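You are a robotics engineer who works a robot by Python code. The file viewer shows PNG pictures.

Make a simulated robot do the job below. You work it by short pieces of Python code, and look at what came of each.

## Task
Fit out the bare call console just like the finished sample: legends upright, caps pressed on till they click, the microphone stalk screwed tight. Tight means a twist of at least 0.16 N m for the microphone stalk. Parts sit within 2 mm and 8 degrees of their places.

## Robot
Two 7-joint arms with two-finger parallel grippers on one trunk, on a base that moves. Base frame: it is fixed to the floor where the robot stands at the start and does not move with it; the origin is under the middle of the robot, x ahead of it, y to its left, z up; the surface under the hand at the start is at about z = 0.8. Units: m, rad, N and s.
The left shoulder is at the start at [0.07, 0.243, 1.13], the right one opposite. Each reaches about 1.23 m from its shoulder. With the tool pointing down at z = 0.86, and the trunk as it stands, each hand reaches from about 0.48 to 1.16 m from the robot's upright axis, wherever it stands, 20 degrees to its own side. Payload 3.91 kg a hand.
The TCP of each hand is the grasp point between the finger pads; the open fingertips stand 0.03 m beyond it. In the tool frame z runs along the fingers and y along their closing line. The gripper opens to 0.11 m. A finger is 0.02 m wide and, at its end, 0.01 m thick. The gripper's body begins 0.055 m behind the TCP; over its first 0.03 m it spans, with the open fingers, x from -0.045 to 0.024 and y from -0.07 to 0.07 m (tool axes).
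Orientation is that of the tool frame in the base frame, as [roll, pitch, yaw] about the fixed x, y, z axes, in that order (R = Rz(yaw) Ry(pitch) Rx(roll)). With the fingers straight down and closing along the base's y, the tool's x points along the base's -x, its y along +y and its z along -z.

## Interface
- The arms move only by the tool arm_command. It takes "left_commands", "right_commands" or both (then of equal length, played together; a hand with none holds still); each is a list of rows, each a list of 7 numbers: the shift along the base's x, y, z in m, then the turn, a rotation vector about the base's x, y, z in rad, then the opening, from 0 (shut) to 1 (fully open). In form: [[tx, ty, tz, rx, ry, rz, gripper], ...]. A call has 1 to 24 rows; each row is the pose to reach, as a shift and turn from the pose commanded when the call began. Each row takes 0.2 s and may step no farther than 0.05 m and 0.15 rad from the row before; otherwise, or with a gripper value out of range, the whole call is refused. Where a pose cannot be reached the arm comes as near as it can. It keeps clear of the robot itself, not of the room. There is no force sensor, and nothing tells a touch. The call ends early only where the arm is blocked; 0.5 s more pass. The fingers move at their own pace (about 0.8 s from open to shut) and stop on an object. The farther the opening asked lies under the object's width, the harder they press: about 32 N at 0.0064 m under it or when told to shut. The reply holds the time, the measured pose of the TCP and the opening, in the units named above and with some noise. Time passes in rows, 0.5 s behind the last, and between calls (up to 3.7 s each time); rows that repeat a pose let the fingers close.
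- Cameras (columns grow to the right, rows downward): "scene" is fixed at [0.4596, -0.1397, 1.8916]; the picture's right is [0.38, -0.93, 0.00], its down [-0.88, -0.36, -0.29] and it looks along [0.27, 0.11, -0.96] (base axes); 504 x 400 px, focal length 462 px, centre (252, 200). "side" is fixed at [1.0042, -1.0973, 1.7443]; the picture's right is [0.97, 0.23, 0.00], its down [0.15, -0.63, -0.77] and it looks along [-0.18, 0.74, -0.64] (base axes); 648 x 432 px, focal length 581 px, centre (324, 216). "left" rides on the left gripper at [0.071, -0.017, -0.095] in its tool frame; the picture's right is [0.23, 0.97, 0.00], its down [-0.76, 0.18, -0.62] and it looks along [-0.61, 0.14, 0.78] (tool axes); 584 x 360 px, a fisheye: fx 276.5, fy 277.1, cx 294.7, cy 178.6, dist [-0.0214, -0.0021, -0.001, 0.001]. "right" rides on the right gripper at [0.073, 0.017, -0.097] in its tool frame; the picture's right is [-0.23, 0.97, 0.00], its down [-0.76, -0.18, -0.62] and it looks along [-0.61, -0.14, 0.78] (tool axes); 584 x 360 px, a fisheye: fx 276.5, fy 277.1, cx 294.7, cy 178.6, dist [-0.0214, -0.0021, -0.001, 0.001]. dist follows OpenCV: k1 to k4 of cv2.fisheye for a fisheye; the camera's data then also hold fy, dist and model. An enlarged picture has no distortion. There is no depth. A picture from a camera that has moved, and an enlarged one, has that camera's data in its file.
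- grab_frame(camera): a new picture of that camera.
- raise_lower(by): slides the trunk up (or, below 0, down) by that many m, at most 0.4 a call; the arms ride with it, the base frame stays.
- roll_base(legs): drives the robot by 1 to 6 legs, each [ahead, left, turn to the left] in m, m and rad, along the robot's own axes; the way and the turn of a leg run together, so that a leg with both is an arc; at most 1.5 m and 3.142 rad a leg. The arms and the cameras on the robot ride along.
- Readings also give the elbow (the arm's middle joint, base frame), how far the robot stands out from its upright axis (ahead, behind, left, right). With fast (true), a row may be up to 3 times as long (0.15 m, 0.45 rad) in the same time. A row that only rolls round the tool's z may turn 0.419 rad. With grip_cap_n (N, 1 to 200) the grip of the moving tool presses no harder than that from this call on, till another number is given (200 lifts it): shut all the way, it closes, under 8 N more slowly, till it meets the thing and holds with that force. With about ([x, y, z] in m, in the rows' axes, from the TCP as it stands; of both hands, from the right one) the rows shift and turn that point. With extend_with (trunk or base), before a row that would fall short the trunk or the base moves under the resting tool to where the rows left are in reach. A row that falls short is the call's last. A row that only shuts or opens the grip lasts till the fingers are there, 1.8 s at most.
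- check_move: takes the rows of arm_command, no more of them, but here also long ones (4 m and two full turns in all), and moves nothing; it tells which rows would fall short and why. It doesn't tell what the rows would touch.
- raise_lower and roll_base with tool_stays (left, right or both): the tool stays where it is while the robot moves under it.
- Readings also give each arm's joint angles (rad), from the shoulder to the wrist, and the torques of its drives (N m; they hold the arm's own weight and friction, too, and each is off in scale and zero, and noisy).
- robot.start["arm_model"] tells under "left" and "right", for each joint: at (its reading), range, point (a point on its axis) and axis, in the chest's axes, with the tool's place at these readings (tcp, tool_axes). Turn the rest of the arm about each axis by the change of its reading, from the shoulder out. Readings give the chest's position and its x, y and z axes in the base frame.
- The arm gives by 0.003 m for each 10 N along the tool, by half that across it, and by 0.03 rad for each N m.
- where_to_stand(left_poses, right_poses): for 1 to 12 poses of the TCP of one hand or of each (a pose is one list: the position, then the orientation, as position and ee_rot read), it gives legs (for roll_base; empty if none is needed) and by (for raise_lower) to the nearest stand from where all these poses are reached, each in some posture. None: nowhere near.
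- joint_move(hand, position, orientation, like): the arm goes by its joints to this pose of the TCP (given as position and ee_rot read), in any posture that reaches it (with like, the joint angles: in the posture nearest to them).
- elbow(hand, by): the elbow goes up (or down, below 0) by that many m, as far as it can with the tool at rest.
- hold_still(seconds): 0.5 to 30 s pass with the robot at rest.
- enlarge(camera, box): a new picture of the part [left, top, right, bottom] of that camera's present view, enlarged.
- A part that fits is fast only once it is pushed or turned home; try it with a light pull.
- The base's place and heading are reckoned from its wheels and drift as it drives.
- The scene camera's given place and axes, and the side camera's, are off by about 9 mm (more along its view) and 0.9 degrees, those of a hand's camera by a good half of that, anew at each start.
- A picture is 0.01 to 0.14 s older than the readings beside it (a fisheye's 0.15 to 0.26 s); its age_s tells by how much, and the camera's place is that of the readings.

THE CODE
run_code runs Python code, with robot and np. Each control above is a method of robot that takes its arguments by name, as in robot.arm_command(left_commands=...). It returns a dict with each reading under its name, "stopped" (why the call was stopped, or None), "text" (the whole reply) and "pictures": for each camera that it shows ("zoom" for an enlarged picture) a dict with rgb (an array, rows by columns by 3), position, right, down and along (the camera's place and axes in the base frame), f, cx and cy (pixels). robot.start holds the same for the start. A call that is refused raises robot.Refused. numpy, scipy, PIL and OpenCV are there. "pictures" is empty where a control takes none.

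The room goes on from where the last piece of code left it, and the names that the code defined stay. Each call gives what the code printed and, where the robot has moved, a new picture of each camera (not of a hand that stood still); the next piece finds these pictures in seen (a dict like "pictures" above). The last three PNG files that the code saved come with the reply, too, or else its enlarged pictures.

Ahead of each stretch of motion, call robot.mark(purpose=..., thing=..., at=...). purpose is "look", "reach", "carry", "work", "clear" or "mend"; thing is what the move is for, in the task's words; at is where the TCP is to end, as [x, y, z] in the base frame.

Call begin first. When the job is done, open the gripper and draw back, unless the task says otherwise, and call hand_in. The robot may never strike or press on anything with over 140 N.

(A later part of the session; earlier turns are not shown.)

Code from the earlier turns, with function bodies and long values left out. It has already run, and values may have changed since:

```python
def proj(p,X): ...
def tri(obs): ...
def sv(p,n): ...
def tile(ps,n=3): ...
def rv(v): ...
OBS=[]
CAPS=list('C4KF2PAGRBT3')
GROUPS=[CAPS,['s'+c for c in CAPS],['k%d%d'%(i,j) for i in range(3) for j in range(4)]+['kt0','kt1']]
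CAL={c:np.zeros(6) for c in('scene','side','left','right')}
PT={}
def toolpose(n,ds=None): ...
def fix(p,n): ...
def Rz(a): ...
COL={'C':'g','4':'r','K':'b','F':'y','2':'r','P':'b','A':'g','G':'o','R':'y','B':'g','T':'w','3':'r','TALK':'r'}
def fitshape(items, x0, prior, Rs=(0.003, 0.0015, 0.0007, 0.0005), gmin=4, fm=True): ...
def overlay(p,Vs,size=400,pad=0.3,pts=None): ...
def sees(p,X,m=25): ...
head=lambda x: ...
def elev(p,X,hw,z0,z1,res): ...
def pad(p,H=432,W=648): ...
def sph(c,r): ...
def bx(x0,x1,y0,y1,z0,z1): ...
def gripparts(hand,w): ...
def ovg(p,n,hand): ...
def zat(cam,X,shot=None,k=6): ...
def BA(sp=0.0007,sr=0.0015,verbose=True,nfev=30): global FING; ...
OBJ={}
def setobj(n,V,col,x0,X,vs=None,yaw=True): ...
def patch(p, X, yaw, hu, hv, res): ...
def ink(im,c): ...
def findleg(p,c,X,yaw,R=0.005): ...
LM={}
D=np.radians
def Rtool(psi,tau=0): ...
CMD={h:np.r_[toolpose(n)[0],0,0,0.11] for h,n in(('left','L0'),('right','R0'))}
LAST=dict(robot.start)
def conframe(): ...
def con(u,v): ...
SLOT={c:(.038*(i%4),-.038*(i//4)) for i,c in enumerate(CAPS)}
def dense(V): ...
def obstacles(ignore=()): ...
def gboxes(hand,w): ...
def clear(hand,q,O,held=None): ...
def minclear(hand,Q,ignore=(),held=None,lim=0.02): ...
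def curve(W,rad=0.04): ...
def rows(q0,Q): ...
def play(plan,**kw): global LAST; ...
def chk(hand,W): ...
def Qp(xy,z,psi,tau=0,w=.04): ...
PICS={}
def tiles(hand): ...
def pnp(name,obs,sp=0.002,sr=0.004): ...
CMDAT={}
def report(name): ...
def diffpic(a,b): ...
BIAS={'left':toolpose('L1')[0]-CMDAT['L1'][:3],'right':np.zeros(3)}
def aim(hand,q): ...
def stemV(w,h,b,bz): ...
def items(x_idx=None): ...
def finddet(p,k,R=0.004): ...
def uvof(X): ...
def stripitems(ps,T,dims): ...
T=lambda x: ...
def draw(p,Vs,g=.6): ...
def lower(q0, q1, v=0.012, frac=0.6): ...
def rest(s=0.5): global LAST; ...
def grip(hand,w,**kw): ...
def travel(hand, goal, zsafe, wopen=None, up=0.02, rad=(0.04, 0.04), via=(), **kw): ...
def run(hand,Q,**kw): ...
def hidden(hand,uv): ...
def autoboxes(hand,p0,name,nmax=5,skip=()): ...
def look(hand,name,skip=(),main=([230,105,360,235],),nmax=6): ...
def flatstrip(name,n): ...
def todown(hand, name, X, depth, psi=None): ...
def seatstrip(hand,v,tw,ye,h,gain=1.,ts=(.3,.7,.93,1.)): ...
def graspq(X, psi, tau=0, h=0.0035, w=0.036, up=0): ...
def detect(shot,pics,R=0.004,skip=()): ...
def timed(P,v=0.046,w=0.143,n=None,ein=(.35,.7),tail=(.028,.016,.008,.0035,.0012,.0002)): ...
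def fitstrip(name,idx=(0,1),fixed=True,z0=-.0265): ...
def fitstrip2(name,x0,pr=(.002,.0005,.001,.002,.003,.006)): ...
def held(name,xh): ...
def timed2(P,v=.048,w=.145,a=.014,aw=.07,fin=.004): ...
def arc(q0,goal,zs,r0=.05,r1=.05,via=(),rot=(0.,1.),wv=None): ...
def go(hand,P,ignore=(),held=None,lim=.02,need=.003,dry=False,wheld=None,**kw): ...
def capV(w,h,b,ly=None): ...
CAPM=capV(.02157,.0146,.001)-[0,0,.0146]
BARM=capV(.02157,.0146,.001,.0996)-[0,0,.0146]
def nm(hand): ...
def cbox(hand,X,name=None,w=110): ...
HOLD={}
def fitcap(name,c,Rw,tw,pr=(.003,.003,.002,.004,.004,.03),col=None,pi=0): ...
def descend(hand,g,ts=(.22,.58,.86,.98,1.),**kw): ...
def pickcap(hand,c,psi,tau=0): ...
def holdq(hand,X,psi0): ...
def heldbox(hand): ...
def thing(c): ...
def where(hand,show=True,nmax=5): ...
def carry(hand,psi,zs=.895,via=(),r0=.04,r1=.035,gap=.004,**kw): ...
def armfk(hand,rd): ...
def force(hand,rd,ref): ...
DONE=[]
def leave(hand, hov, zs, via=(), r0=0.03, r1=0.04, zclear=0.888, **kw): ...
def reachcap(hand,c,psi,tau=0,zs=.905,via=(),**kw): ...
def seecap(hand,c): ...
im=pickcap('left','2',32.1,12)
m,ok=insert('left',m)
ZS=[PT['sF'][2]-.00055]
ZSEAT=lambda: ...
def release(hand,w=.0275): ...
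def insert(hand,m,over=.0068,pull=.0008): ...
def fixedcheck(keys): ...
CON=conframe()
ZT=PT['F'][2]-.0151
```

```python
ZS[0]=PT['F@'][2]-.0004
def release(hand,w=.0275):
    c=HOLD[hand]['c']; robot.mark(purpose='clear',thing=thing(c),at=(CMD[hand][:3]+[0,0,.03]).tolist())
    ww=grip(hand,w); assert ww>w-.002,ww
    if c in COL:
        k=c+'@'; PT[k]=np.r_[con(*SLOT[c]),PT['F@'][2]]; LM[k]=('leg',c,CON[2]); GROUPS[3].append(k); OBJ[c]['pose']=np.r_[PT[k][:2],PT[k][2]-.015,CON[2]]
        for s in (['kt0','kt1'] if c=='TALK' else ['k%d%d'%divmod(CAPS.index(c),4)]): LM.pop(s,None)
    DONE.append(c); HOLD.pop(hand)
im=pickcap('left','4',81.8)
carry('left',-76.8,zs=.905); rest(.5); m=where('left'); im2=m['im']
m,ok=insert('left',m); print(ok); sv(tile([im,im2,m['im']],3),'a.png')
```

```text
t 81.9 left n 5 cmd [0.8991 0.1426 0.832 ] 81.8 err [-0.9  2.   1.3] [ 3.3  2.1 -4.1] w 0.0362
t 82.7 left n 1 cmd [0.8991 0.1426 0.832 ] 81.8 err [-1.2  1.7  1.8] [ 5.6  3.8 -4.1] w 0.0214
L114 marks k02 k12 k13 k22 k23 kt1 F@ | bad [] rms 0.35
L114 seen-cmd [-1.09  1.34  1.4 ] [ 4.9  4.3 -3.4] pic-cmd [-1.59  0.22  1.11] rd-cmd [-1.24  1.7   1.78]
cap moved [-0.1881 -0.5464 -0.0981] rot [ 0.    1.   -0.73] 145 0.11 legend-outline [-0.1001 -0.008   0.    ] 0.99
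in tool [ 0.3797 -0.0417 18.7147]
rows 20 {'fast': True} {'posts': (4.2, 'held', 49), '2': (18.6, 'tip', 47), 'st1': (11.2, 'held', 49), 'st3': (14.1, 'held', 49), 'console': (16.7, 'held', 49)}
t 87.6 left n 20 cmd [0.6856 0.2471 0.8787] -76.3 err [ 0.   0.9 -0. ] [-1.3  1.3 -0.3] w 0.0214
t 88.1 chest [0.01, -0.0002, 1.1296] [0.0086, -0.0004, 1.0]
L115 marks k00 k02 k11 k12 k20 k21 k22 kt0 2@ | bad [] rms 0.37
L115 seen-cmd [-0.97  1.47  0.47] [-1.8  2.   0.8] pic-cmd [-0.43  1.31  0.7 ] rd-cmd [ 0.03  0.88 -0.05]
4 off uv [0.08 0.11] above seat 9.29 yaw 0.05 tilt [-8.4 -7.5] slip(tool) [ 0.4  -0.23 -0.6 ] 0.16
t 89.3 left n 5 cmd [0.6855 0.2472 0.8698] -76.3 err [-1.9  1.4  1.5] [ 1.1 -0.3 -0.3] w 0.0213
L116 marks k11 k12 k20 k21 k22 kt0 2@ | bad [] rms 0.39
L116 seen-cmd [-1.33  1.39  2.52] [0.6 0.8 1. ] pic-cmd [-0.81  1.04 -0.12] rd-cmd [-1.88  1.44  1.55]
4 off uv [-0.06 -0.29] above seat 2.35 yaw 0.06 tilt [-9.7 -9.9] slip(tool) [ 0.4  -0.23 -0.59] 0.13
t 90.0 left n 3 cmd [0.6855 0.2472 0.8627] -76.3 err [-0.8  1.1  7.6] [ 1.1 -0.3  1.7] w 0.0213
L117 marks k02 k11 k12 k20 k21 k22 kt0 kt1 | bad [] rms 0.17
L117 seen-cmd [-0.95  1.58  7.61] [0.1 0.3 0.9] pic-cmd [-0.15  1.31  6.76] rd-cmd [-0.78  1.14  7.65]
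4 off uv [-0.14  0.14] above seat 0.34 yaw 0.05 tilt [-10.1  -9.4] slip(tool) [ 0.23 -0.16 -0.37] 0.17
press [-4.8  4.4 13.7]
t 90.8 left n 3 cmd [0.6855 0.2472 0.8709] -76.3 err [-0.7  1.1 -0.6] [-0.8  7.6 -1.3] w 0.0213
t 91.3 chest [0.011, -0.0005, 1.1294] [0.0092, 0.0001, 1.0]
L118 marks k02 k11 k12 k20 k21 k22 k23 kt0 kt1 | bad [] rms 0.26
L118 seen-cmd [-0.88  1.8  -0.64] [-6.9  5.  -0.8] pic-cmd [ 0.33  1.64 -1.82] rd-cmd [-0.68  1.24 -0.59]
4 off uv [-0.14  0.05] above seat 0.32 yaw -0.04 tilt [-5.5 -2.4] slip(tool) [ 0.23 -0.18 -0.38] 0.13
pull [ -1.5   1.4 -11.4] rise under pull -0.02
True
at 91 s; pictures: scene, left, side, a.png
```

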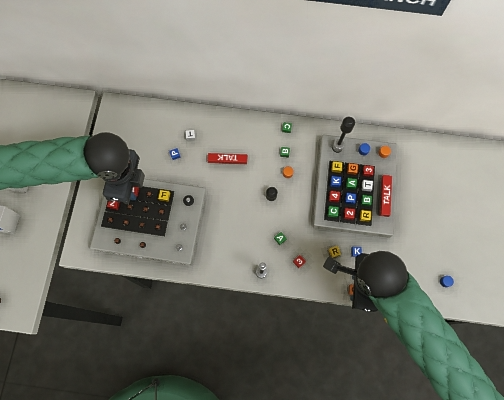

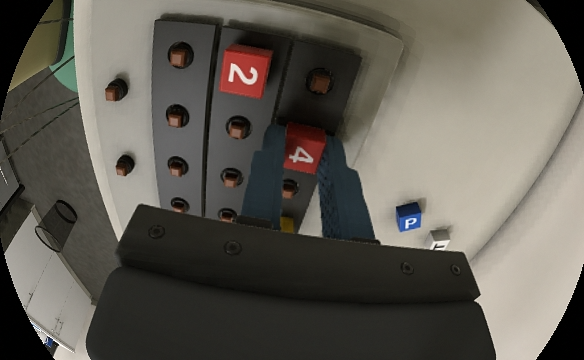

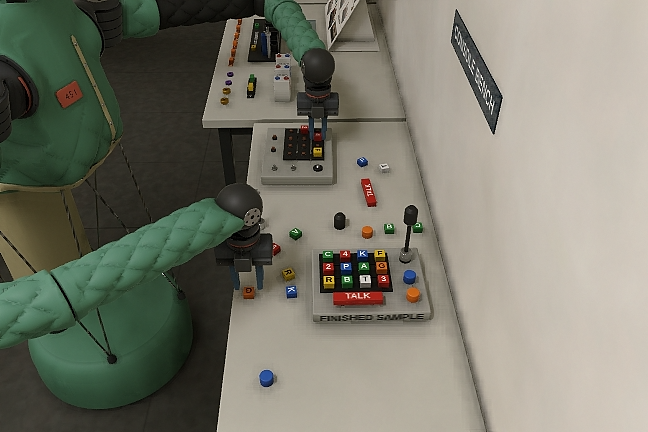

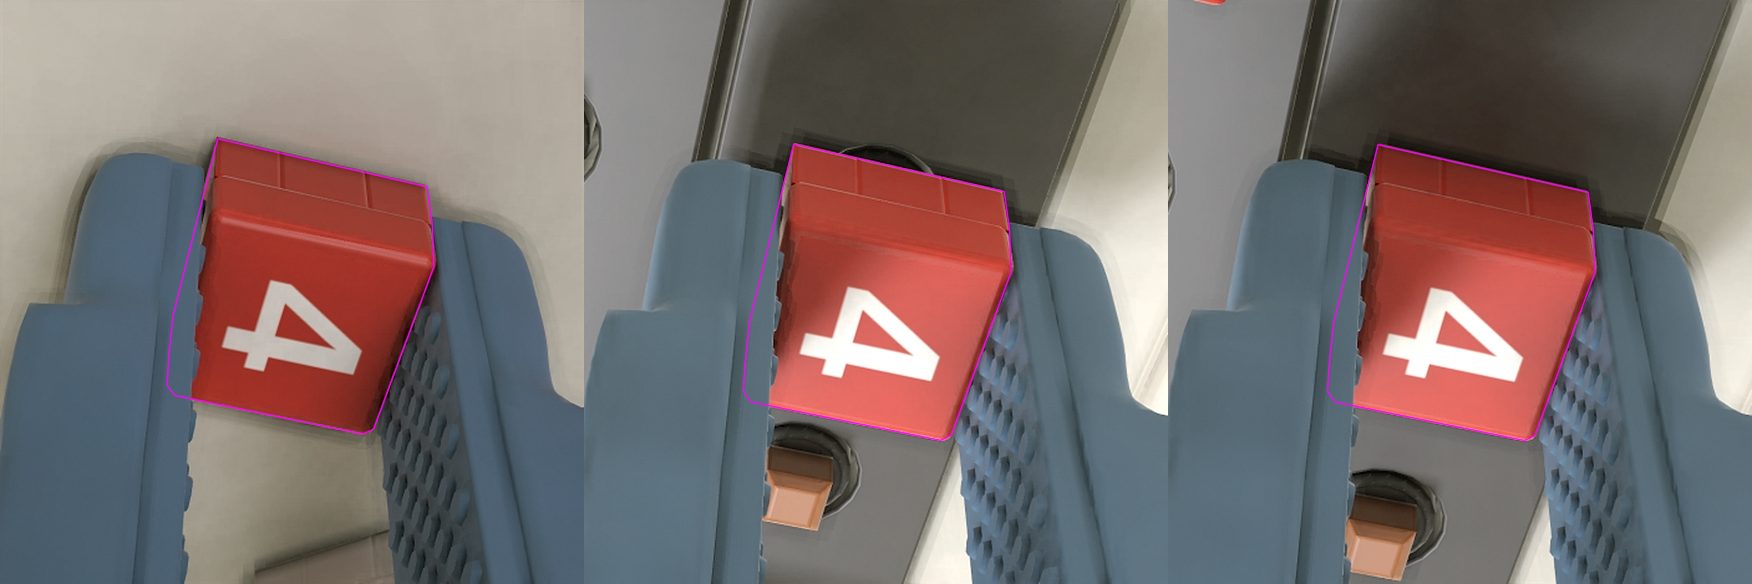

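```python
_fitcap=fitcap
def fitcap(name,c,Rw,tw,pr=(.003,.003,.002,.004,.004,.03),col=None,pi=0):
    if c!='T': return _fitcap(name,c,Rw,tw,pr,None,pi)
    p=fix(PICS[name][pi],name); t,R=toolpose(name); y0=np.arctan2(Rw[1,0],Rw[0,0]); yt=np.arctan2(-R[0,1],R[1,1]); y=y0+(yt-y0+np.pi/4)%(np.pi/2)-np.pi/4
    Y,s=findleg(p,c,tw,y,.003); assert s>.8,s
    Rw=Rz(y-y0)@Rw; return Rw,Y,{'n':0,'med':round(s,2)},draw(p,[CAPM@Rw.T+Y],.8)
release('left')
reachcap('left','T',-62)
im=pickcap('left','T',-62)
carry('left',103.2,zs=.905); rest(.5); m=where('left'); im2=m['im']; sv(tile([im,im2],2),'a.png')
```

```text
t 92.1 left n 1 cmd [0.6855 0.2472 0.8709] -76.3 err [0.4 0.2 1.2] [-1.8 -1.  -1.3] w 0.0271
rows 11 {} {'4': (2.9, 'tip', 0), '2': (17.8, 'tip', 0), 'st1': (6.9, 'tip', 0), 'st3': (6.5, 'tip', 0), 'console': (12.4, 'tip', 0), 'posts': (9.1, 'tip', 0), 'T': (11.9, 'tip', 52)}
t 95.3 left n 11 cmd [0.8844 0.1926 0.853 ] -62.0 err [-1.8  1.5  1.9] [2.  0.4 3.5] w 0.035
L119 marks P | bad [] rms 0.07
L119 seen-cmd [-1.35  0.71  1.92] [2.3 0.5 3.8] pic-cmd [-1.7   1.28  1.6 ] rd-cmd [-1.79  1.45  1.88]
T seen [ 0.4 -0.1  0. ] 0.92
t 96.6 left n 5 cmd [0.8844 0.1926 0.832 ] -62.0 err [-1.4  1.8  0.9] [2.  0.4 3.5] w 0.035
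t 98.0 left n 1 cmd [0.8844 0.1926 0.832 ] -62.0 err [-1.3  1.3  1.3] [5.9 3.8 3.5] w 0.0208
L120 marks P | bad [] rms 0.03
L120 seen-cmd [-0.5   1.64  1.63] [4.8 2.5 4.3] pic-cmd [0.21 1.34 2.22] rd-cmd [-1.29  1.25  1.28]
cap moved [0.3621 0.1305 0.    ] rot [0.   0.   0.26] 0 0.84 legend-outline [ 0.0002 -0.0009  0.    ] 0.84
in tool [ 0.046  -0.0795 18.8619]
rows 21 {'fast': True} {'posts': (4.3, 'held', 49), 'st2': (11.4, 'held', 49), 'st3': (14.5, 'tip', 49), 'console': (16.9, 'held', 49)}
t 102.8 left n 21 cmd [0.6201 0.1931 0.8789] 103.2 err [-1.   2.7  0.8] [ 2.8  1.3 -0.2] w 0.0208
t 103.3 chest [0.0097, 0.0002, 1.1283] [0.0084, -0.0007, 1.0]
L121 marks k02 k11 k12 k13 k23 kt1 F@ 4@ | bad [] rms 0.47
L121 seen-cmd [-1.21  2.16  0.44] [ 1.6  1.5 -1.7] pic-cmd [-1.69  0.48  0.03] rd-cmd [-1.07  2.68  0.8 ]
T off uv [-0.74 -0.12] above seat 9.27 yaw -0.1 tilt [ 2.8 -6.8] slip(tool) [-0.04 -0.09 -0.  ] 0.88
at 103 s; pictures: scene, left, side, a.png
```

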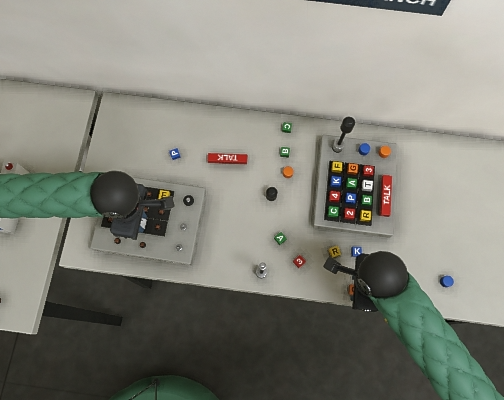

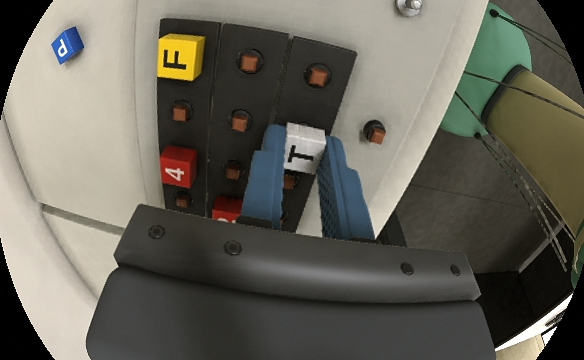

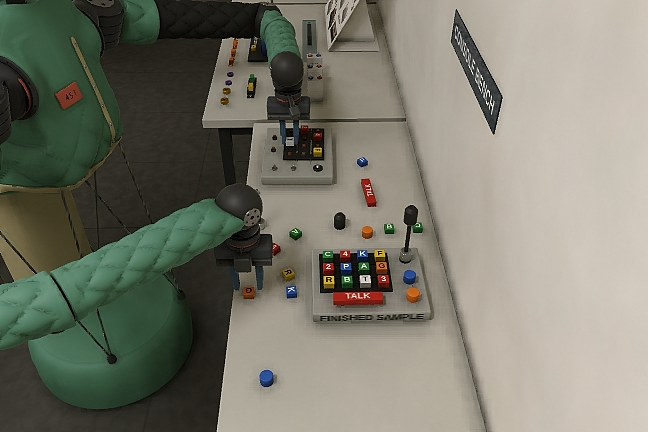

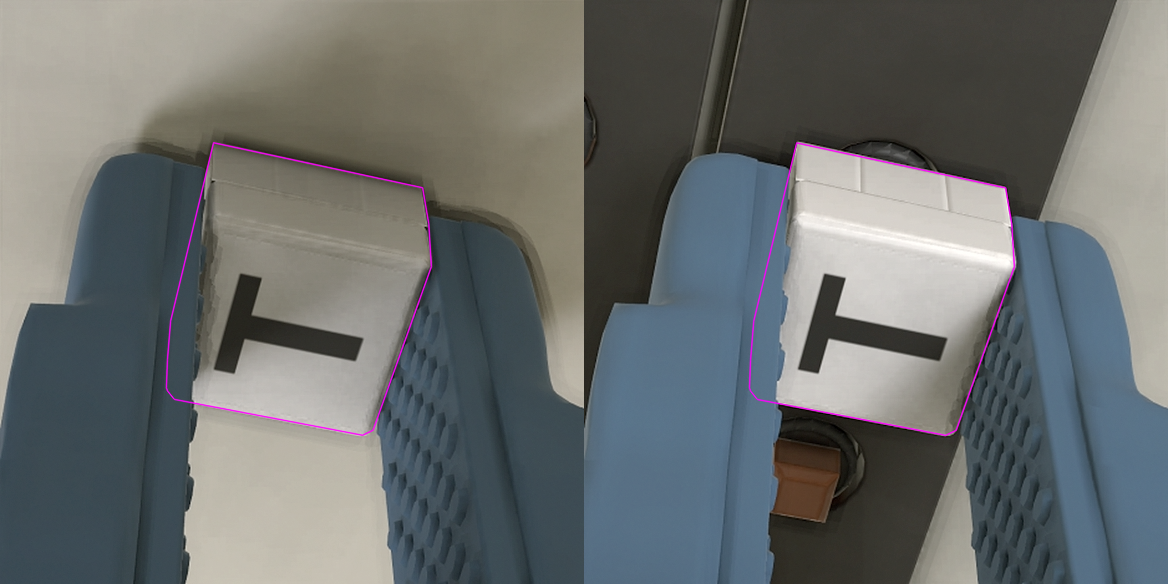

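```python
m,ok=insert('left',m,pull=.0005); print(ok); assert ok
release('left')
reachcap('left','C',13.8,12,lim=.04)
im=pickcap('left','C',13.8,12)
carry('left',103.2,zs=.905); rest(.5); m=where('left'); im2=m['im']; sv(tile([im,im2],2),'a.png')
```

```text
t 104.5 left n 5 cmd [0.6203 0.1926 0.8699] 103.2 err [-1.5  1.7  1.7] [ 2.8  1.3 -0.2] w 0.0208
L122 marks k02 k11 k12 k13 4@ | bad [] rms 0.38
L122 seen-cmd [-1.03  1.17  1.97] [ 3.1  1.5 -1.2] pic-cmd [-1.35  0.33  0.78] rd-cmd [-1.5   1.74  1.67]
T off uv [ 0.81 -0.07] above seat 1.83 yaw -0.07 tilt [ 2.7 -8.4] slip(tool) [-0.04 -0.08  0.  ] 0.88
t 105.2 left n 3 cmd [0.6203 0.1926 0.8628] 103.2 err [-0.7  1.   8. ] [ 0.6  1.8 -3.2] w 0.0208
L123 marks k02 k11 k12 k13 4@ | bad [] rms 0.34
L123 seen-cmd [-1.11  1.7   7.99] [ 0.4  0.2 -2.1] pic-cmd [-1.99  2.1   7.99] rd-cmd [-0.7   1.04  7.97]
T off uv [0.37 0.01] above seat 0.75 yaw -0.12 tilt [ 1.4 -5.7] slip(tool) [-0.04 -0.07  0.  ] 0.88
press [ 0.3  2.5 19.2]
t 105.9 left n 3 cmd [0.6203 0.1926 0.8712] 103.2 err [-0.6  1.1 -0.4] [ 0.4  2.8 -3.2] w 0.0208
t 106.4 chest [0.0093, 0.0001, 1.1273] [0.0088, -0.0006, 1.0]
L124 marks k02 k11 k12 k13 4@ | bad [] rms 0.37
L124 seen-cmd [-1.09  1.72 -0.34] [ 0.2  1.4 -3.1] pic-cmd [-1.97  2.1  -0.32] rd-cmd [-0.6   1.14 -0.38]
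T off uv [ 0.35 -0.01] above seat 0.76 yaw -0.18 tilt [ 2.6 -5.4] slip(tool) [-0.02 -0.07 -0.  ] 0.88
pull [ 1.6  1.3 -1. ] rise under pull 0.02
True
t 107.5 left n 1 cmd [0.6203 0.1926 0.8712] 103.2 err [-0.7  2.1  0.5] [ 0.4  2.8 -3.2] w 0.028
rows 18 {} {'T': (2.9, 'tip', 0), 'st1': (35.0, 'tip', 0), 'st2': (7.2, 'tip', 0), 'st3': (6.8, 'tip', 0), 'console': (12.7, 'tip', 0), 'posts': (9.3, 'tip', 0), 'F': (24.5, 'tip', 24), 'wall': (19.4, 'box', 43), 'C': (11.2, 'tip', 52)}
t 111.5 left n 18 cmd [ 0.9934 -0.0308  0.8535] 13.8 err [-1.4 -0.5  0.3] [ 1.2  1.8 -0.9] w 0.036
L125 marks B | bad [] rms 0.06
L125 seen-cmd [-0.77 -0.25  0.54] [ 1.7  1.3 -0.1] pic-cmd [-1.65  0.32  0.47] rd-cmd [-1.42 -0.5   0.33]
C seen [-0.7 -0.2  0. ] 0.99
t 112.9 left n 5 cmd [ 0.9934 -0.0308  0.8325] 13.8 err [-0.2  0.1  0.7] [2.1 2.  1.3] w 0.036
t 113.7 left n 1 cmd [ 0.9934 -0.0308  0.8325] 13.8 err [-0.3 -0.4  1.1] [3.5 4.4 1.7] w 0.0212
L126 marks B | bad [] rms 0.06
L126 seen-cmd [-1.33  0.6   0.23] [2.6 4.  0.7] pic-cmd [-1.02  1.31 -0.36] rd-cmd [-0.32 -0.4   1.13]
cap moved [ 0.4528 -0.7748 -0.5076] rot [ 0.85 -0.01  0.79] 117 0.09 legend-outline [0.0775 0.0183 0.    ] 0.98
in tool [-2.1217 -0.0371 19.2329]
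rows 17 {} {'wall': (19.4, 'box', 0), '4': (14.9, 'held', 49), '2': (6.2, 'tip', 46), 'posts': (1.4, 'held', 49), 'st1': (7.1, 'held', 49), 'st3': (11.1, 'held', 49), 'console': (12.6, 'held', 49)}
t 118.2 left n 17 cmd [0.678  0.2785 0.8784] 102.5 err [-0.5 -2.1  1.4] [-3.7  0.8 -3.7] w 0.0212
t 118.7 chest [0.0094, -0.0003, 1.1295] [0.0087, -0.0005, 1.0]
L127 marks k11 k12 k20 k21 kt0 kt1 2@ 4@ T@ | bad [] rms 0.45
L127 seen-cmd [-0.5  -0.89  1.78] [-3.4  1.5 -3.4] pic-cmd [-0.73  0.15  1.85] rd-cmd [-0.42 -2.13  1.29]
C off uv [ 2.53 -0.3 ] above seat 10.59 yaw -0.19 tilt [13.6 -0.9] slip(tool) [ 0.2   0.   -0.18] 0.08
at 119 s; pictures: scene, left, side, a.png
```

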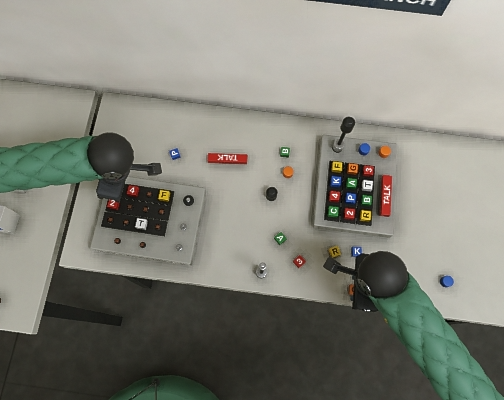

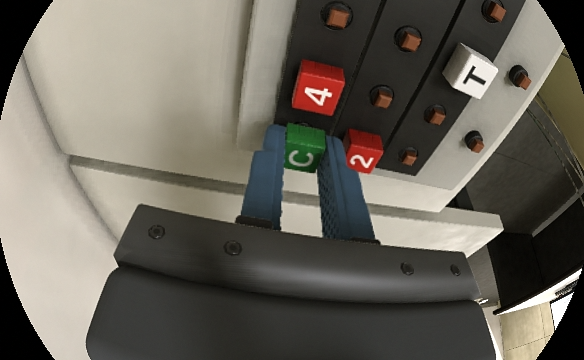

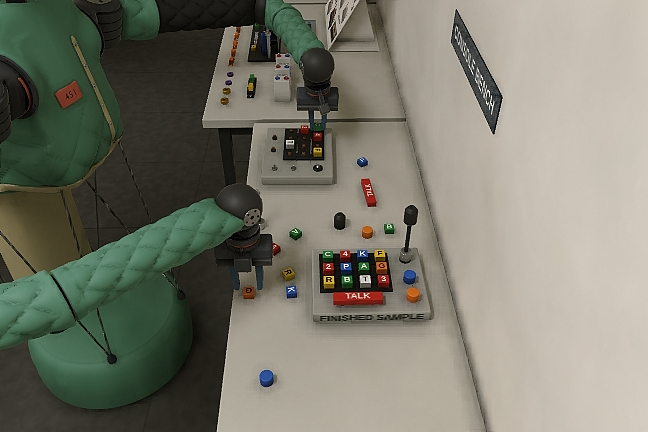

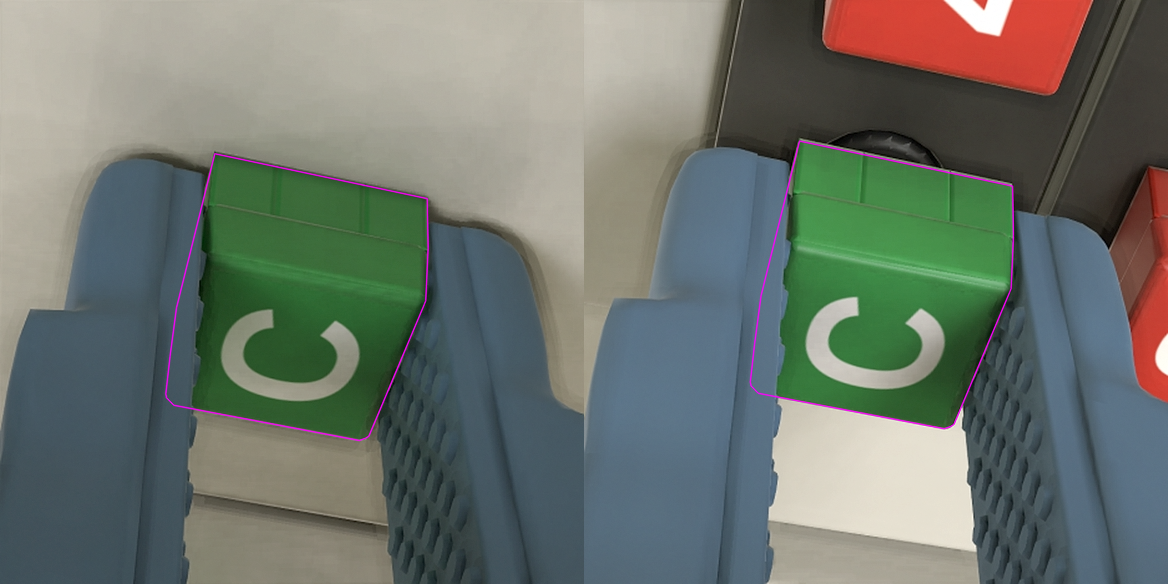

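```python
def legtri(c,extra=()):
    X=PT[c+'@']; obs=[]
    for p in [zat('scene',X),zat('side',X)]+list(extra):
        if not sees(p,X): continue
        Y,s=findleg(p,c,X,CON[2],.003)
        if s>.88: obs.append((p,proj(p,Y)[0]))
    if len(obs)<2: print(c,'seen in',len(obs)); return
    Y,e=tri(obs); print(c,'top vs sample mm',round((Y[2]-PT['sF'][2])*1000,2),'uv off',np.round((uvof(Y)-SLOT[c])*1000,2),len(obs),e)
legtri('T',[fix(p,'L127') for p in PICS['L127']]); legtri('F')
MB={'left':np.array([-.0011,.00115]),'right':np.array([-.0008,.0004])}
def insert(hand,m,over=.0068,pull=.0007):
    c=HOLD[hand]['c']; assert np.linalg.norm(m['slip'])<.0016 and np.linalg.norm(m['e'])<.004
    def target(m,k):
        dev=(toolpose(m['n'])[0]-CMDAT[m['n']][:3])[:2]-MB[hand]
        seat=CMD[hand].copy(); seat[:2]+=m['e']+k*dev; seat[2]-=m['h']
        if abs(m['ye'])>D(.6): seat[3]-=m['ye']
        return seat,np.linalg.norm(dev)
    seat,dev=target(m,.6)
    robot.mark(purpose='work',thing=thing(c),at=seat[:3].tolist())
    if dev>.0014:
        descend(hand,seat+[0,0,.0065,0,0,0],ts=(.4,.85,1.)); rest(.5); m=where(hand); seat,dev=target(m,.25)
    ref=dict(LAST)
    descend(hand,seat+[0,0,.0003,0,0,0],ts=(.1,.3,.6,.85,1.)); m1=where(hand,nmax=3)
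    if m1['h']>.0038: return m1,False
    descend(hand,seat-[0,0,over,0,0,0],ts=(.45,.85,1.)); f1=force(hand,LAST,ref); m2=where(hand,nmax=3); print('press',f1)
    if m2['h']>.001: return m2,False
    t,R=toolpose(m2['n']); up=seat.copy(); up[2]=t[2]-min(BIAS[hand][2],(toolpose(m['n'])[0]-CMDAT[m['n']][:3])[2]+.0005)+pull+.0008
    descend(hand,up,ts=(.45,.85,1.)); rest(.5); f2=force(hand,LAST,ref); m3=where(hand,nmax=3); print('pull',f2,'rise under pull',round((m3['h']-m2['h'])*1000,2))
    return m3,(m3['h']-m2['h'])<.0004
m,ok=insert('left',m); print(ok); sv(m['im'],'a.png')
```

```text
T top vs sample mm -0.21 uv off [ 0.06 -0.09] 4 [0.0001, 0.0001, 0.0, 0.0]
F top vs sample mm -0.14 uv off [-0.14 -0.12] 2 [0.0001, 0.0001]
t 119.4 left n 3 cmd [0.6781 0.2798 0.8743] 102.5 err [ 0.5 -1.4  2.5] [-3.7  0.8 -3.7] w 0.0212
t 119.9 chest [0.0094, -0.0003, 1.1295] [0.0086, -0.0005, 1.0]
L128 marks k11 k12 k13 k20 k21 k23 kt0 kt1 F@ 2@ 4@ T@ | bad [] rms 0.47
L128 seen-cmd [-0.07 -0.12  1.93] [-2.   1.3 -2.9] pic-cmd [-0.49 -0.25  3.19] rd-cmd [ 0.61 -1.44  2.58]
C off uv [0.58 0.68] above seat 6.65 yaw -0.17 tilt [13.4 -2.3] slip(tool) [ 0.21 -0.   -0.19] 0.1
t 121.1 left n 5 cmd [0.6776 0.2799 0.868 ] 102.5 err [ 0.5 -0.2  3.8] [-4.1  2.7 -3.3] w 0.0212
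L129 marks k11 k12 k13 k20 k21 k23 kt1 F@ 4@ T@ | bad [] rms 0.41
L129 seen-cmd [-0.92  0.96  3.67] [-3.6  1.9 -3.4] pic-cmd [-1.32  1.34  2.96] rd-cmd [ 0.55 -0.23  3.84]
C off uv [-0.83 -0.43] above seat 2.03 yaw -0.2 tilt [14.  -0.7] slip(tool) [ 0.25 -0.02 -0.23] 0.09
t 121.9 left n 3 cmd [0.6776 0.2799 0.8609] 102.5 err [-0.7 -1.2  8.5] [-1.3 -0.9 -1.2] w 0.0212
L130 marks k11 k12 k13 k20 k21 k23 kt1 F@ 4@ T@ | bad [] rms 0.39
L130 seen-cmd [-0.67  0.39  8.71] [-0.2 -0.9 -2.8] pic-cmd [-1.06 -0.63  9.65] rd-cmd [-0.65 -1.23  8.54]
C off uv [-0.31 -0.21] above seat -0.01 yaw -0.16 tilt [11.2 -4.1] slip(tool) [ 0.21  0.02 -0.18] 0.1
press [ 0.5  1.  22.3]
t 122.6 left n 3 cmd [0.6776 0.2799 0.8699] 102.5 err [-0.6 -1.1 -0.5] [-2.9  1.9  0.5] w 0.0212
t 123.1 chest [0.0098, -0.0009, 1.1299] [0.0087, -0.0008, 1.0]
L131 marks k11 k12 k13 k20 k21 k23 kt1 F@ 4@ T@ | bad [] rms 0.41
L131 seen-cmd [-0.64  0.53 -0.33] [-2.4 -0.2 -0.8] pic-cmd [-2.63  1.43 -1.15] rd-cmd [-0.55 -1.03 -0.48]
C off uv [-0.38 -0.19] above seat -0.06 yaw -0.05 tilt [12.  -1.9] slip(tool) [ 0.26  0.01 -0.21] 0.13
pull [-0.6 -5.4 -0.9] rise under pull -0.05
True
at 123 s; pictures: scene, left, side, a.png
```

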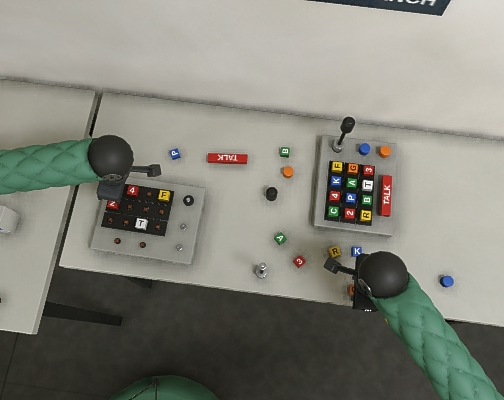

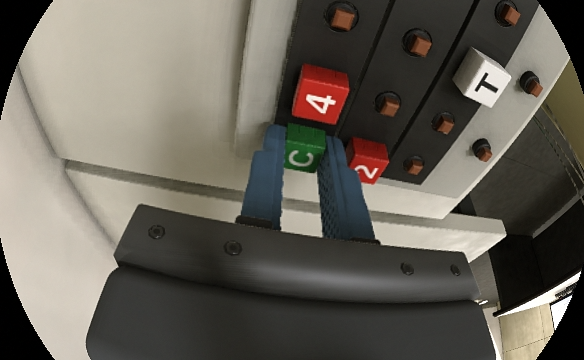

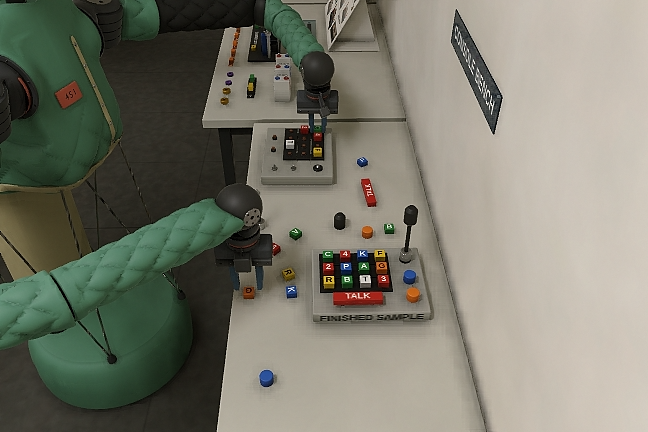

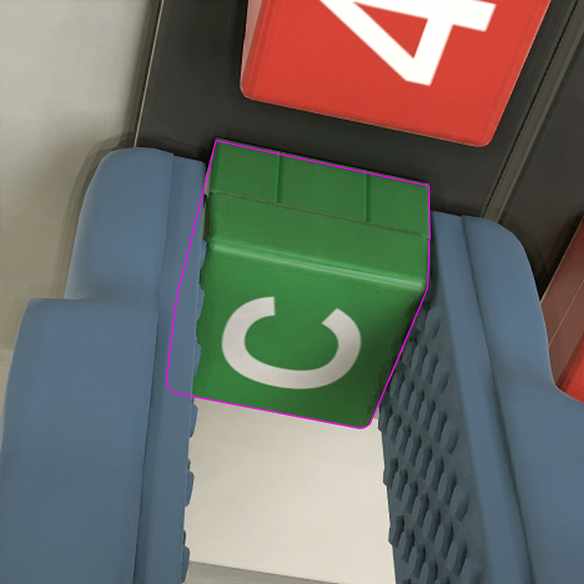

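```python
release('left')
reachcap('left','B',14.6,lim=.04)
im=pickcap('left','B',14.6)
carry('left',-76.8,zs=.905); rest(.5); m=where('left'); im2=m['im']
m,ok=insert('left',m); print(ok); sv(tile([im,im2,m['im']],3),'a.png')
```

```text
t 124.0 left n 1 cmd [0.6776 0.2799 0.8699] 102.5 err [-0.4  1.3  1.7] [-3.9  1.7  0.5] w 0.0271
rows 17 {} {'C': (2.6, 'tip', 0), '4': (15.6, 'finger', 0), '2': (3.0, 'tip', 0), 'st1': (4.6, 'tip', 0), 'st2': (34.6, 'tip', 0), 'st3': (4.2, 'tip', 0), 'console': (10.1, 'tip', 0), 'posts': (8.2, 'tip', 0), 'F': (27.4, 'tip', 25), 'B': (11.7, 'tip', 52), 'ko': (32.6, 'tip', 52)}
t 128.7 left n 17 cmd [ 0.9326 -0.0493  0.853 ] 14.6 err [ 0.2 -0.2 -0. ] [ 3.3 -2.2 -0.2] w 0.0352
L132 marks sK sF sG TALK | bad [] rms 0.09
L132 seen-cmd [-0.46  0.46  0.  ] [ 3.7 -1.8 -0.4] pic-cmd [-0.77  1.03  0.17] rd-cmd [ 0.18 -0.19 -0.02]
B seen [-0. -0.  0.] 0.99
t 129.8 left n 5 cmd [ 0.9326 -0.0493  0.832 ] 14.6 err [-1.5 -0.3  1.1] [ 3.  -1.3 -0.2] w 0.0352
t 130.6 left n 1 cmd [ 0.9326 -0.0493  0.832 ] 14.6 err [-1.2  0.2  1.2] [ 5.2 -1.7 -0.2] w 0.021
L133 marks sF TALK | bad [] rms 0.06
L133 seen-cmd [-0.35  0.44  0.31] [ 4.5 -1.  -0.7] pic-cmd [-1.45  1.72 -0.46] rd-cmd [-1.22  0.21  1.18]
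cap moved [-0.2208 -1.4542  0.1802] rot [0.01 0.   0.14] 112 0.1 legend-outline [-0.0714 -0.0021  0.    ] 0.96
in tool [ 0.9561 -0.1362 17.2924]
rows 18 {} {'T': (16.2, 'tip', 45), 'posts': (4.3, 'held', 49), '2': (19.1, 'tip', 46), 'st2': (11.4, 'held', 49), 'st3': (12.9, 'tip', 49), 'console': (16.8, 'held', 49)}
t 135.3 left n 18 cmd [0.6118 0.2292 0.8773] -77.0 err [-0.5  1.6  0.2] [ 5.   0.5 -2.8] w 0.021
t 135.8 chest [0.0097, -0.0003, 1.1329] [0.0083, -0.0004, 1.0]
L134 marks k02 k11 k20 kt0 2@ 4@ C@ | bad [] rms 0.73
L134 seen-cmd [-0.92  2.3   0.06] [ 3.2  0.1 -2.4] pic-cmd [ 0.4   1.44 -0.16] rd-cmd [-0.81  1.92 -0.13]
B off uv [-0.8  0.2] above seat 8.89 yaw -0.14 tilt [ 4.3 -4.4] slip(tool) [ 0.25 -0.09 -0.34] 0.16
t 136.9 left n 5 cmd [0.6119 0.229  0.8687] -77.0 err [0.6 1.3 1.8] [ 5.5  2.9 -2.8] w 0.021
L135 marks k02 k11 2@ 4@ C@ | bad [] rms 0.68
L135 seen-cmd [-1.29  1.32  2.06] [ 4.6  2.  -2.4] pic-cmd [-0.55  2.61  0.65] rd-cmd [0.6  1.25 1.76]
B off uv [ 0.16 -0.37] above seat 2.3 yaw -0.14 tilt [ 6.2 -5.8] slip(tool) [ 0.27 -0.11 -0.36] 0.13
t 137.7 left n 3 cmd [0.6119 0.229  0.8616] -77.0 err [-0.6  1.2  5.7] [ 5.7 -2.4 -0.8] w 0.021
L136 marks k02 k11 kt0 2@ 4@ C@ | bad [] rms 0.79
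L136 seen-cmd [-1.36  1.76  7.28] [ 4.  -2.6 -0.8] pic-cmd [-1.17  2.12  6.9 ] rd-cmd [-0.6   1.15  5.66]
B off uv [-0.23 -0.2 ] above seat 0.42 yaw -0.05 tilt [ 1.6 -5.2] slip(tool) [ 0.07 -0.01 -0.13] 0.1
press [-2.   6.  17.5]
t 138.5 left n 3 cmd [0.6119 0.229  0.8699] -77.0 err [-0.5  1.2 -2.6] [5.5 2.9 1.2] w 0.021
t 139.0 chest [0.0094, -0.0005, 1.1289] [0.0084, 0.0001, 1.0]
L137 marks k02 k11 2@ 4@ C@ | bad [] rms 0.65
L137 seen-cmd [-1.43  1.81 -0.85] [5.6 2.  0.7] pic-cmd [-0.73  2.51 -0.16] rd-cmd [-0.5   1.15 -2.55]
B off uv [-0.38 -0.39] above seat 0.5 yaw 0.04 tilt [ 6.2 -6.7] slip(tool) [ 0.08 -0.09 -0.16] 0.16
pull [-0.   7.  -8.9] rise under pull 0.09
True
at 139 s; pictures: scene, left, side, a.png
```

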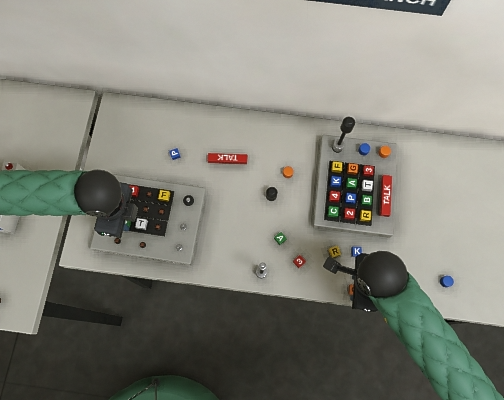

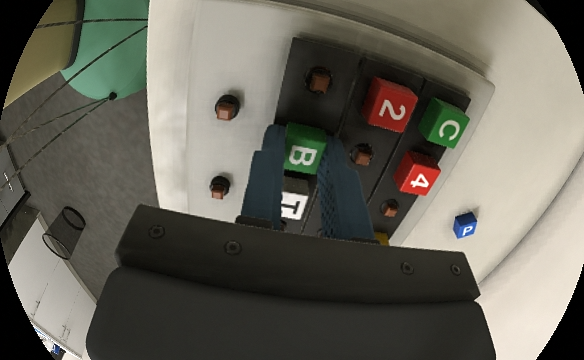

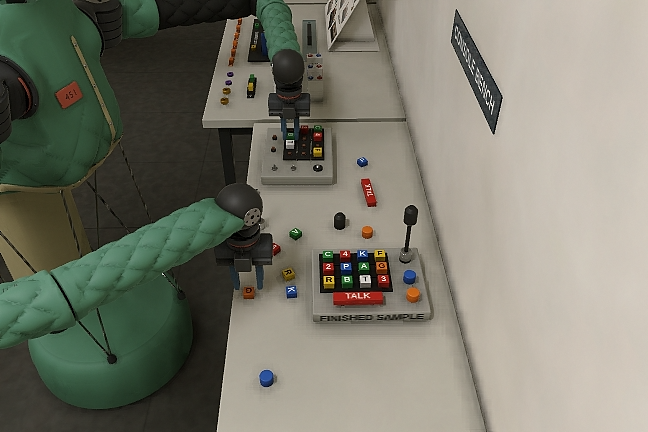

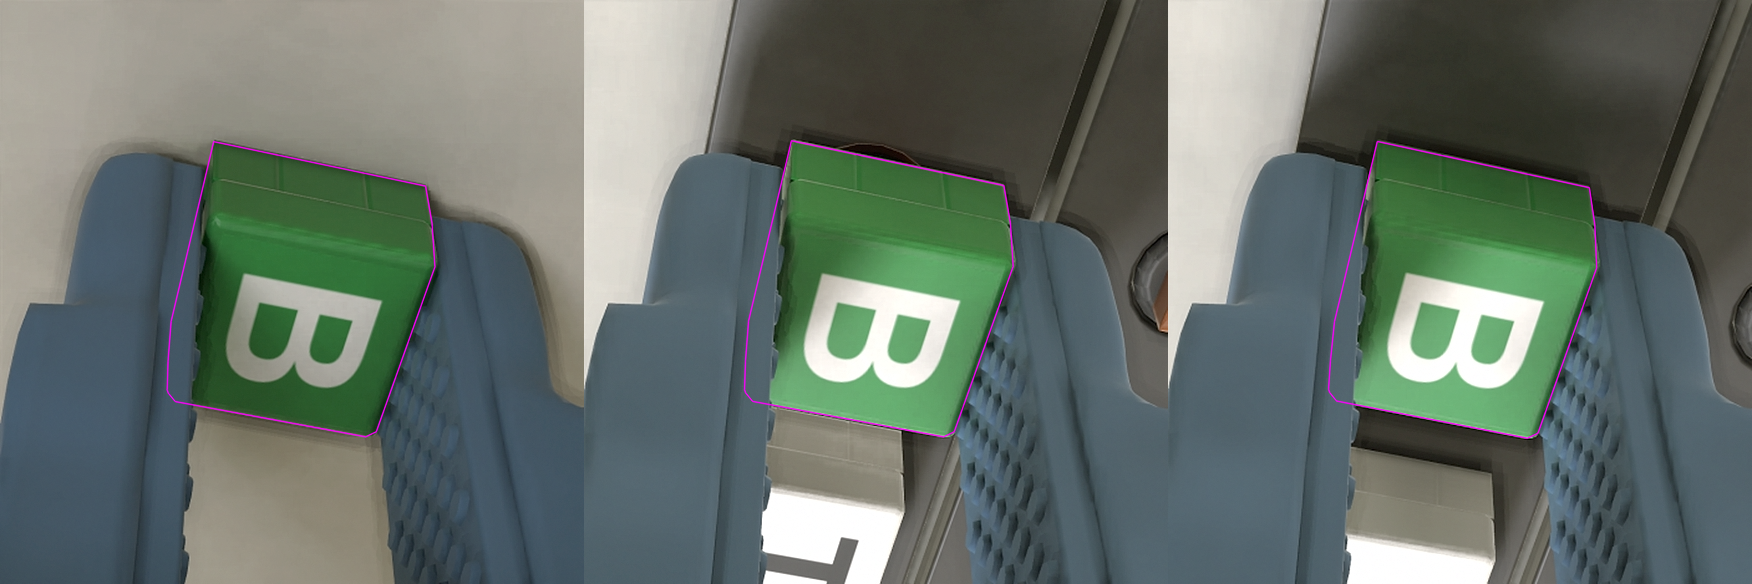

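```python
_cbox=cbox
BAR=[False]
def cbox(hand,X,name=None,w=110):
    return [200,25,420,245] if BAR[0] else _cbox(hand,X,name,w)
release('left')
BAR[0]=True
reachcap('left','TALK',-69.8,lim=.03)
legtri('B'); legtri('C'); legtri('4')
im=pickcap('left','TALK',-69.8)
res=BA(verbose=False); CON=conframe(); print(CON,[np.round((uvof(PT[k])-SLOT[k[:-1]])*1000,2) for k in GROUPS[3]])
carry('left',103.2,zs=.905); rest(.5); m=where('left'); im2=m['im']; sv(tile([im,im2],2),'a.png')
```

```text
t 139.8 left n 1 cmd [0.6119 0.229  0.8699] -77.0 err [ 0.2 -0.6 -0.3] [-1.3  1.3  0.2] w 0.0271
rows 13 {} {'2': (18.5, 'tip', 0), 'B': (2.7, 'tip', 0), 'T': (16.3, 'tip', 0), 'st2': (5.8, 'tip', 0), 'st3': (5.5, 'tip', 0), 'console': (11.3, 'tip', 0), 'posts': (8.3, 'tip', 0), '4': (29.9, 'tip', 24), 'F': (24.6, 'tip', 26), 'TALK': (11.9, 'tip', 52)}
t 143.6 left n 13 cmd [0.8609 0.0787 0.853 ] -69.8 err [-2.3  2.3  1.7] [-3.1  2.7  0.6] w 0.0361
L138 marks A G R 3 | bad [] rms 0.25
L138 seen-cmd [-0.77  1.11  1.88] [-4.2  2.4  0. ] pic-cmd [-0.7   2.26  0.55] rd-cmd [-2.28  2.35  1.68]
TALK seen [-0.1  0.1  0. ] 0.95
B top vs sample mm -0.19 uv off [-0.2  -0.24] 2 [0.0001, 0.0001]
C top vs sample mm -0.18 uv off [ 0.07 -0.05] 2 [0.0001, 0.0001]
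4 top vs sample mm -0.09 uv off [-0.17 -0.05] 2 [0.0001, 0.0001]
t 144.8 left n 5 cmd [0.8609 0.0787 0.832 ] -69.8 err [-0.6  0.4  1.4] [-3.1  2.7  0.6] w 0.0361
t 146.1 left n 1 cmd [0.8609 0.0787 0.832 ] -69.8 err [-1.9  0.1  1.1] [-1.2  3.4  0.6] w 0.0211
L139 no marks
L139 seen-cmd [-1.72  0.51  1.14] [-1.9  3.3  0.8] pic-cmd [-1.56  0.88  1.2 ] rd-cmd [-1.88  0.15  1.08]
cap moved [-0.7069 -0.548  -1.9892] rot [ 0.   -3.19 -0.22] 167 0.25 legend-outline [ 0.2895 -0.8     0.    ] 0.9
in tool [ 0.5139  0.277  20.3355]
[0.6758 0.286  0.231 ] [array([-0.19, -0.11]), array([0.18, 0.04]), array([-0.06,  0.05]), array([0.1 , 0.01]), array([ 0.26, -0.04]), array([-0.12, -0.02])]
rows 22 {'fast': True} {'F': (18.1, 'held', 25), 'T': (14.1, 'tip', 49), 'B': (14.2, 'tip', 49), 'posts': (2.9, 'held', 49), 'console': (15.3, 'held', 49), 'st2': (17.7, 'tip', 49)}
t 151.6 left n 22 cmd [0.5712 0.2015 0.8803] 103.5 err [-1.1  0.8  0.8] [ 4.5  2.7 -3.6] w 0.0211
t 152.1 chest [0.0102, -0.0019, 1.1293] [0.0081, -0.0008, 1.0]
L140 marks k02 k11 k12 k13 k20 k23 F@ 4@ T@ C@ B@ | bad [] rms 0.25
L140 seen-cmd [-0.74  1.26  1.04] [ 3.2  2.8 -4.6] pic-cmd [-1.43  1.   -0.1 ] rd-cmd [-1.13  0.89  0.93]
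TALK off uv [-0.02 -0.74] above seat 9.76 yaw -0.25 tilt [61.5 -8.6] slip(tool) [0.08 0.02 0.16] 0.18
at 152 s; pictures: scene, left, side, a.png
```

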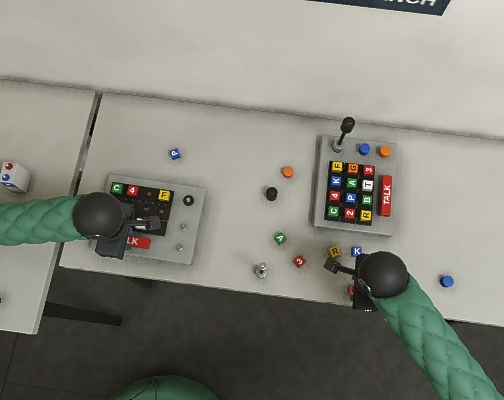

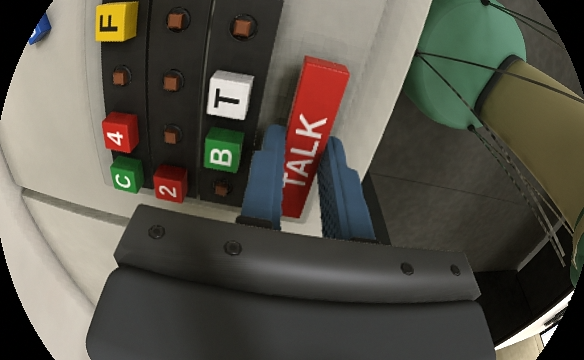

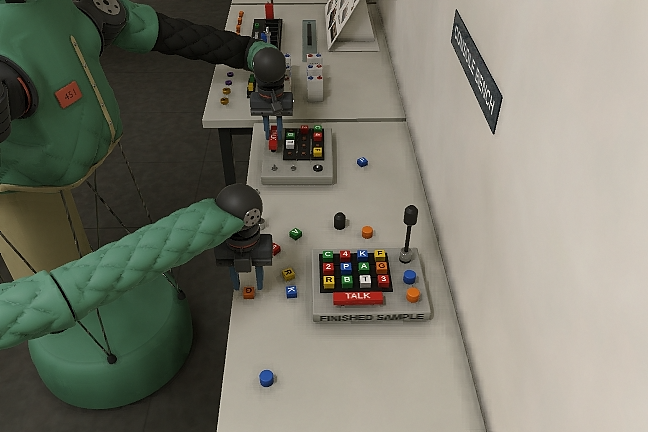

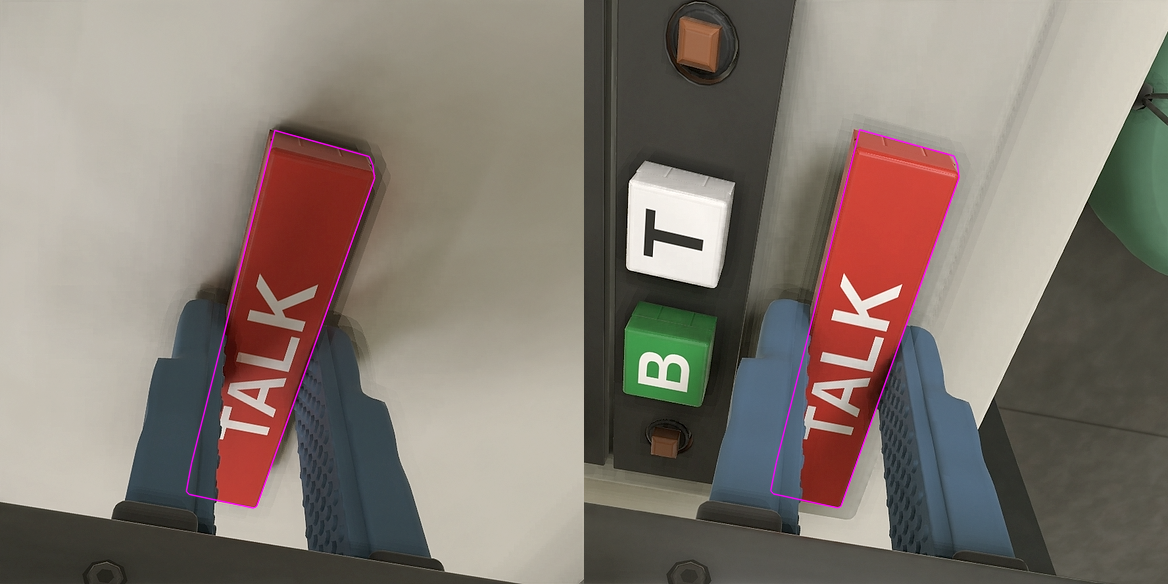

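```python
n=m['n']; t,R=toolpose(n); Rw0=Rz(CON[2]); tw0=t+R@np.array([0.,0,.0185])
za,zb=zat('scene',tw0),zat('side',tw0); p=fix(PICS[n][0],n)
vf=lambda x:BARM@(rv(x[3:])@Rw0).T+tw0+x[:3]
x,inf=fitshape([(q,vf,'r') for q in(p,za,zb,zb)],np.zeros(6),[.003,.003,.003,.001,.001,.01],(.002,.001,.0005,.0003)); print(x*1000,inf['n'],inf['med'])
tw=tw0+x[:3]; Rw=rv(x[3:])@Rw0
Y,s=findleg(p,'TALK',tw,CON[2]+x[5],.003); print('legend',(Y-tw)*1000,s)
print('uv off',(uvof(tw)-SLOT['TALK'])*1000,'h',(tw[2]-ZSEAT())*1000,'in tool',(tw-t)@R*1000)
sv(tile([draw(p,[vf(x)],.8),overlay(za,[vf(x)],584),overlay(zb,[vf(x)],584)],3),'a.png')
```

```text
[ 0.109  -0.8664 -0.3911  3.9383 -0.0221 -0.9007] 310 0.19
legend [0.1491 0.2225 0.    ] 0.9469268321990967
uv off [0.6779 0.3223] h 11.207181138567446 in tool [ 0.8698  0.0912 18.888 ]
at 152 s; pictures: a.png
```

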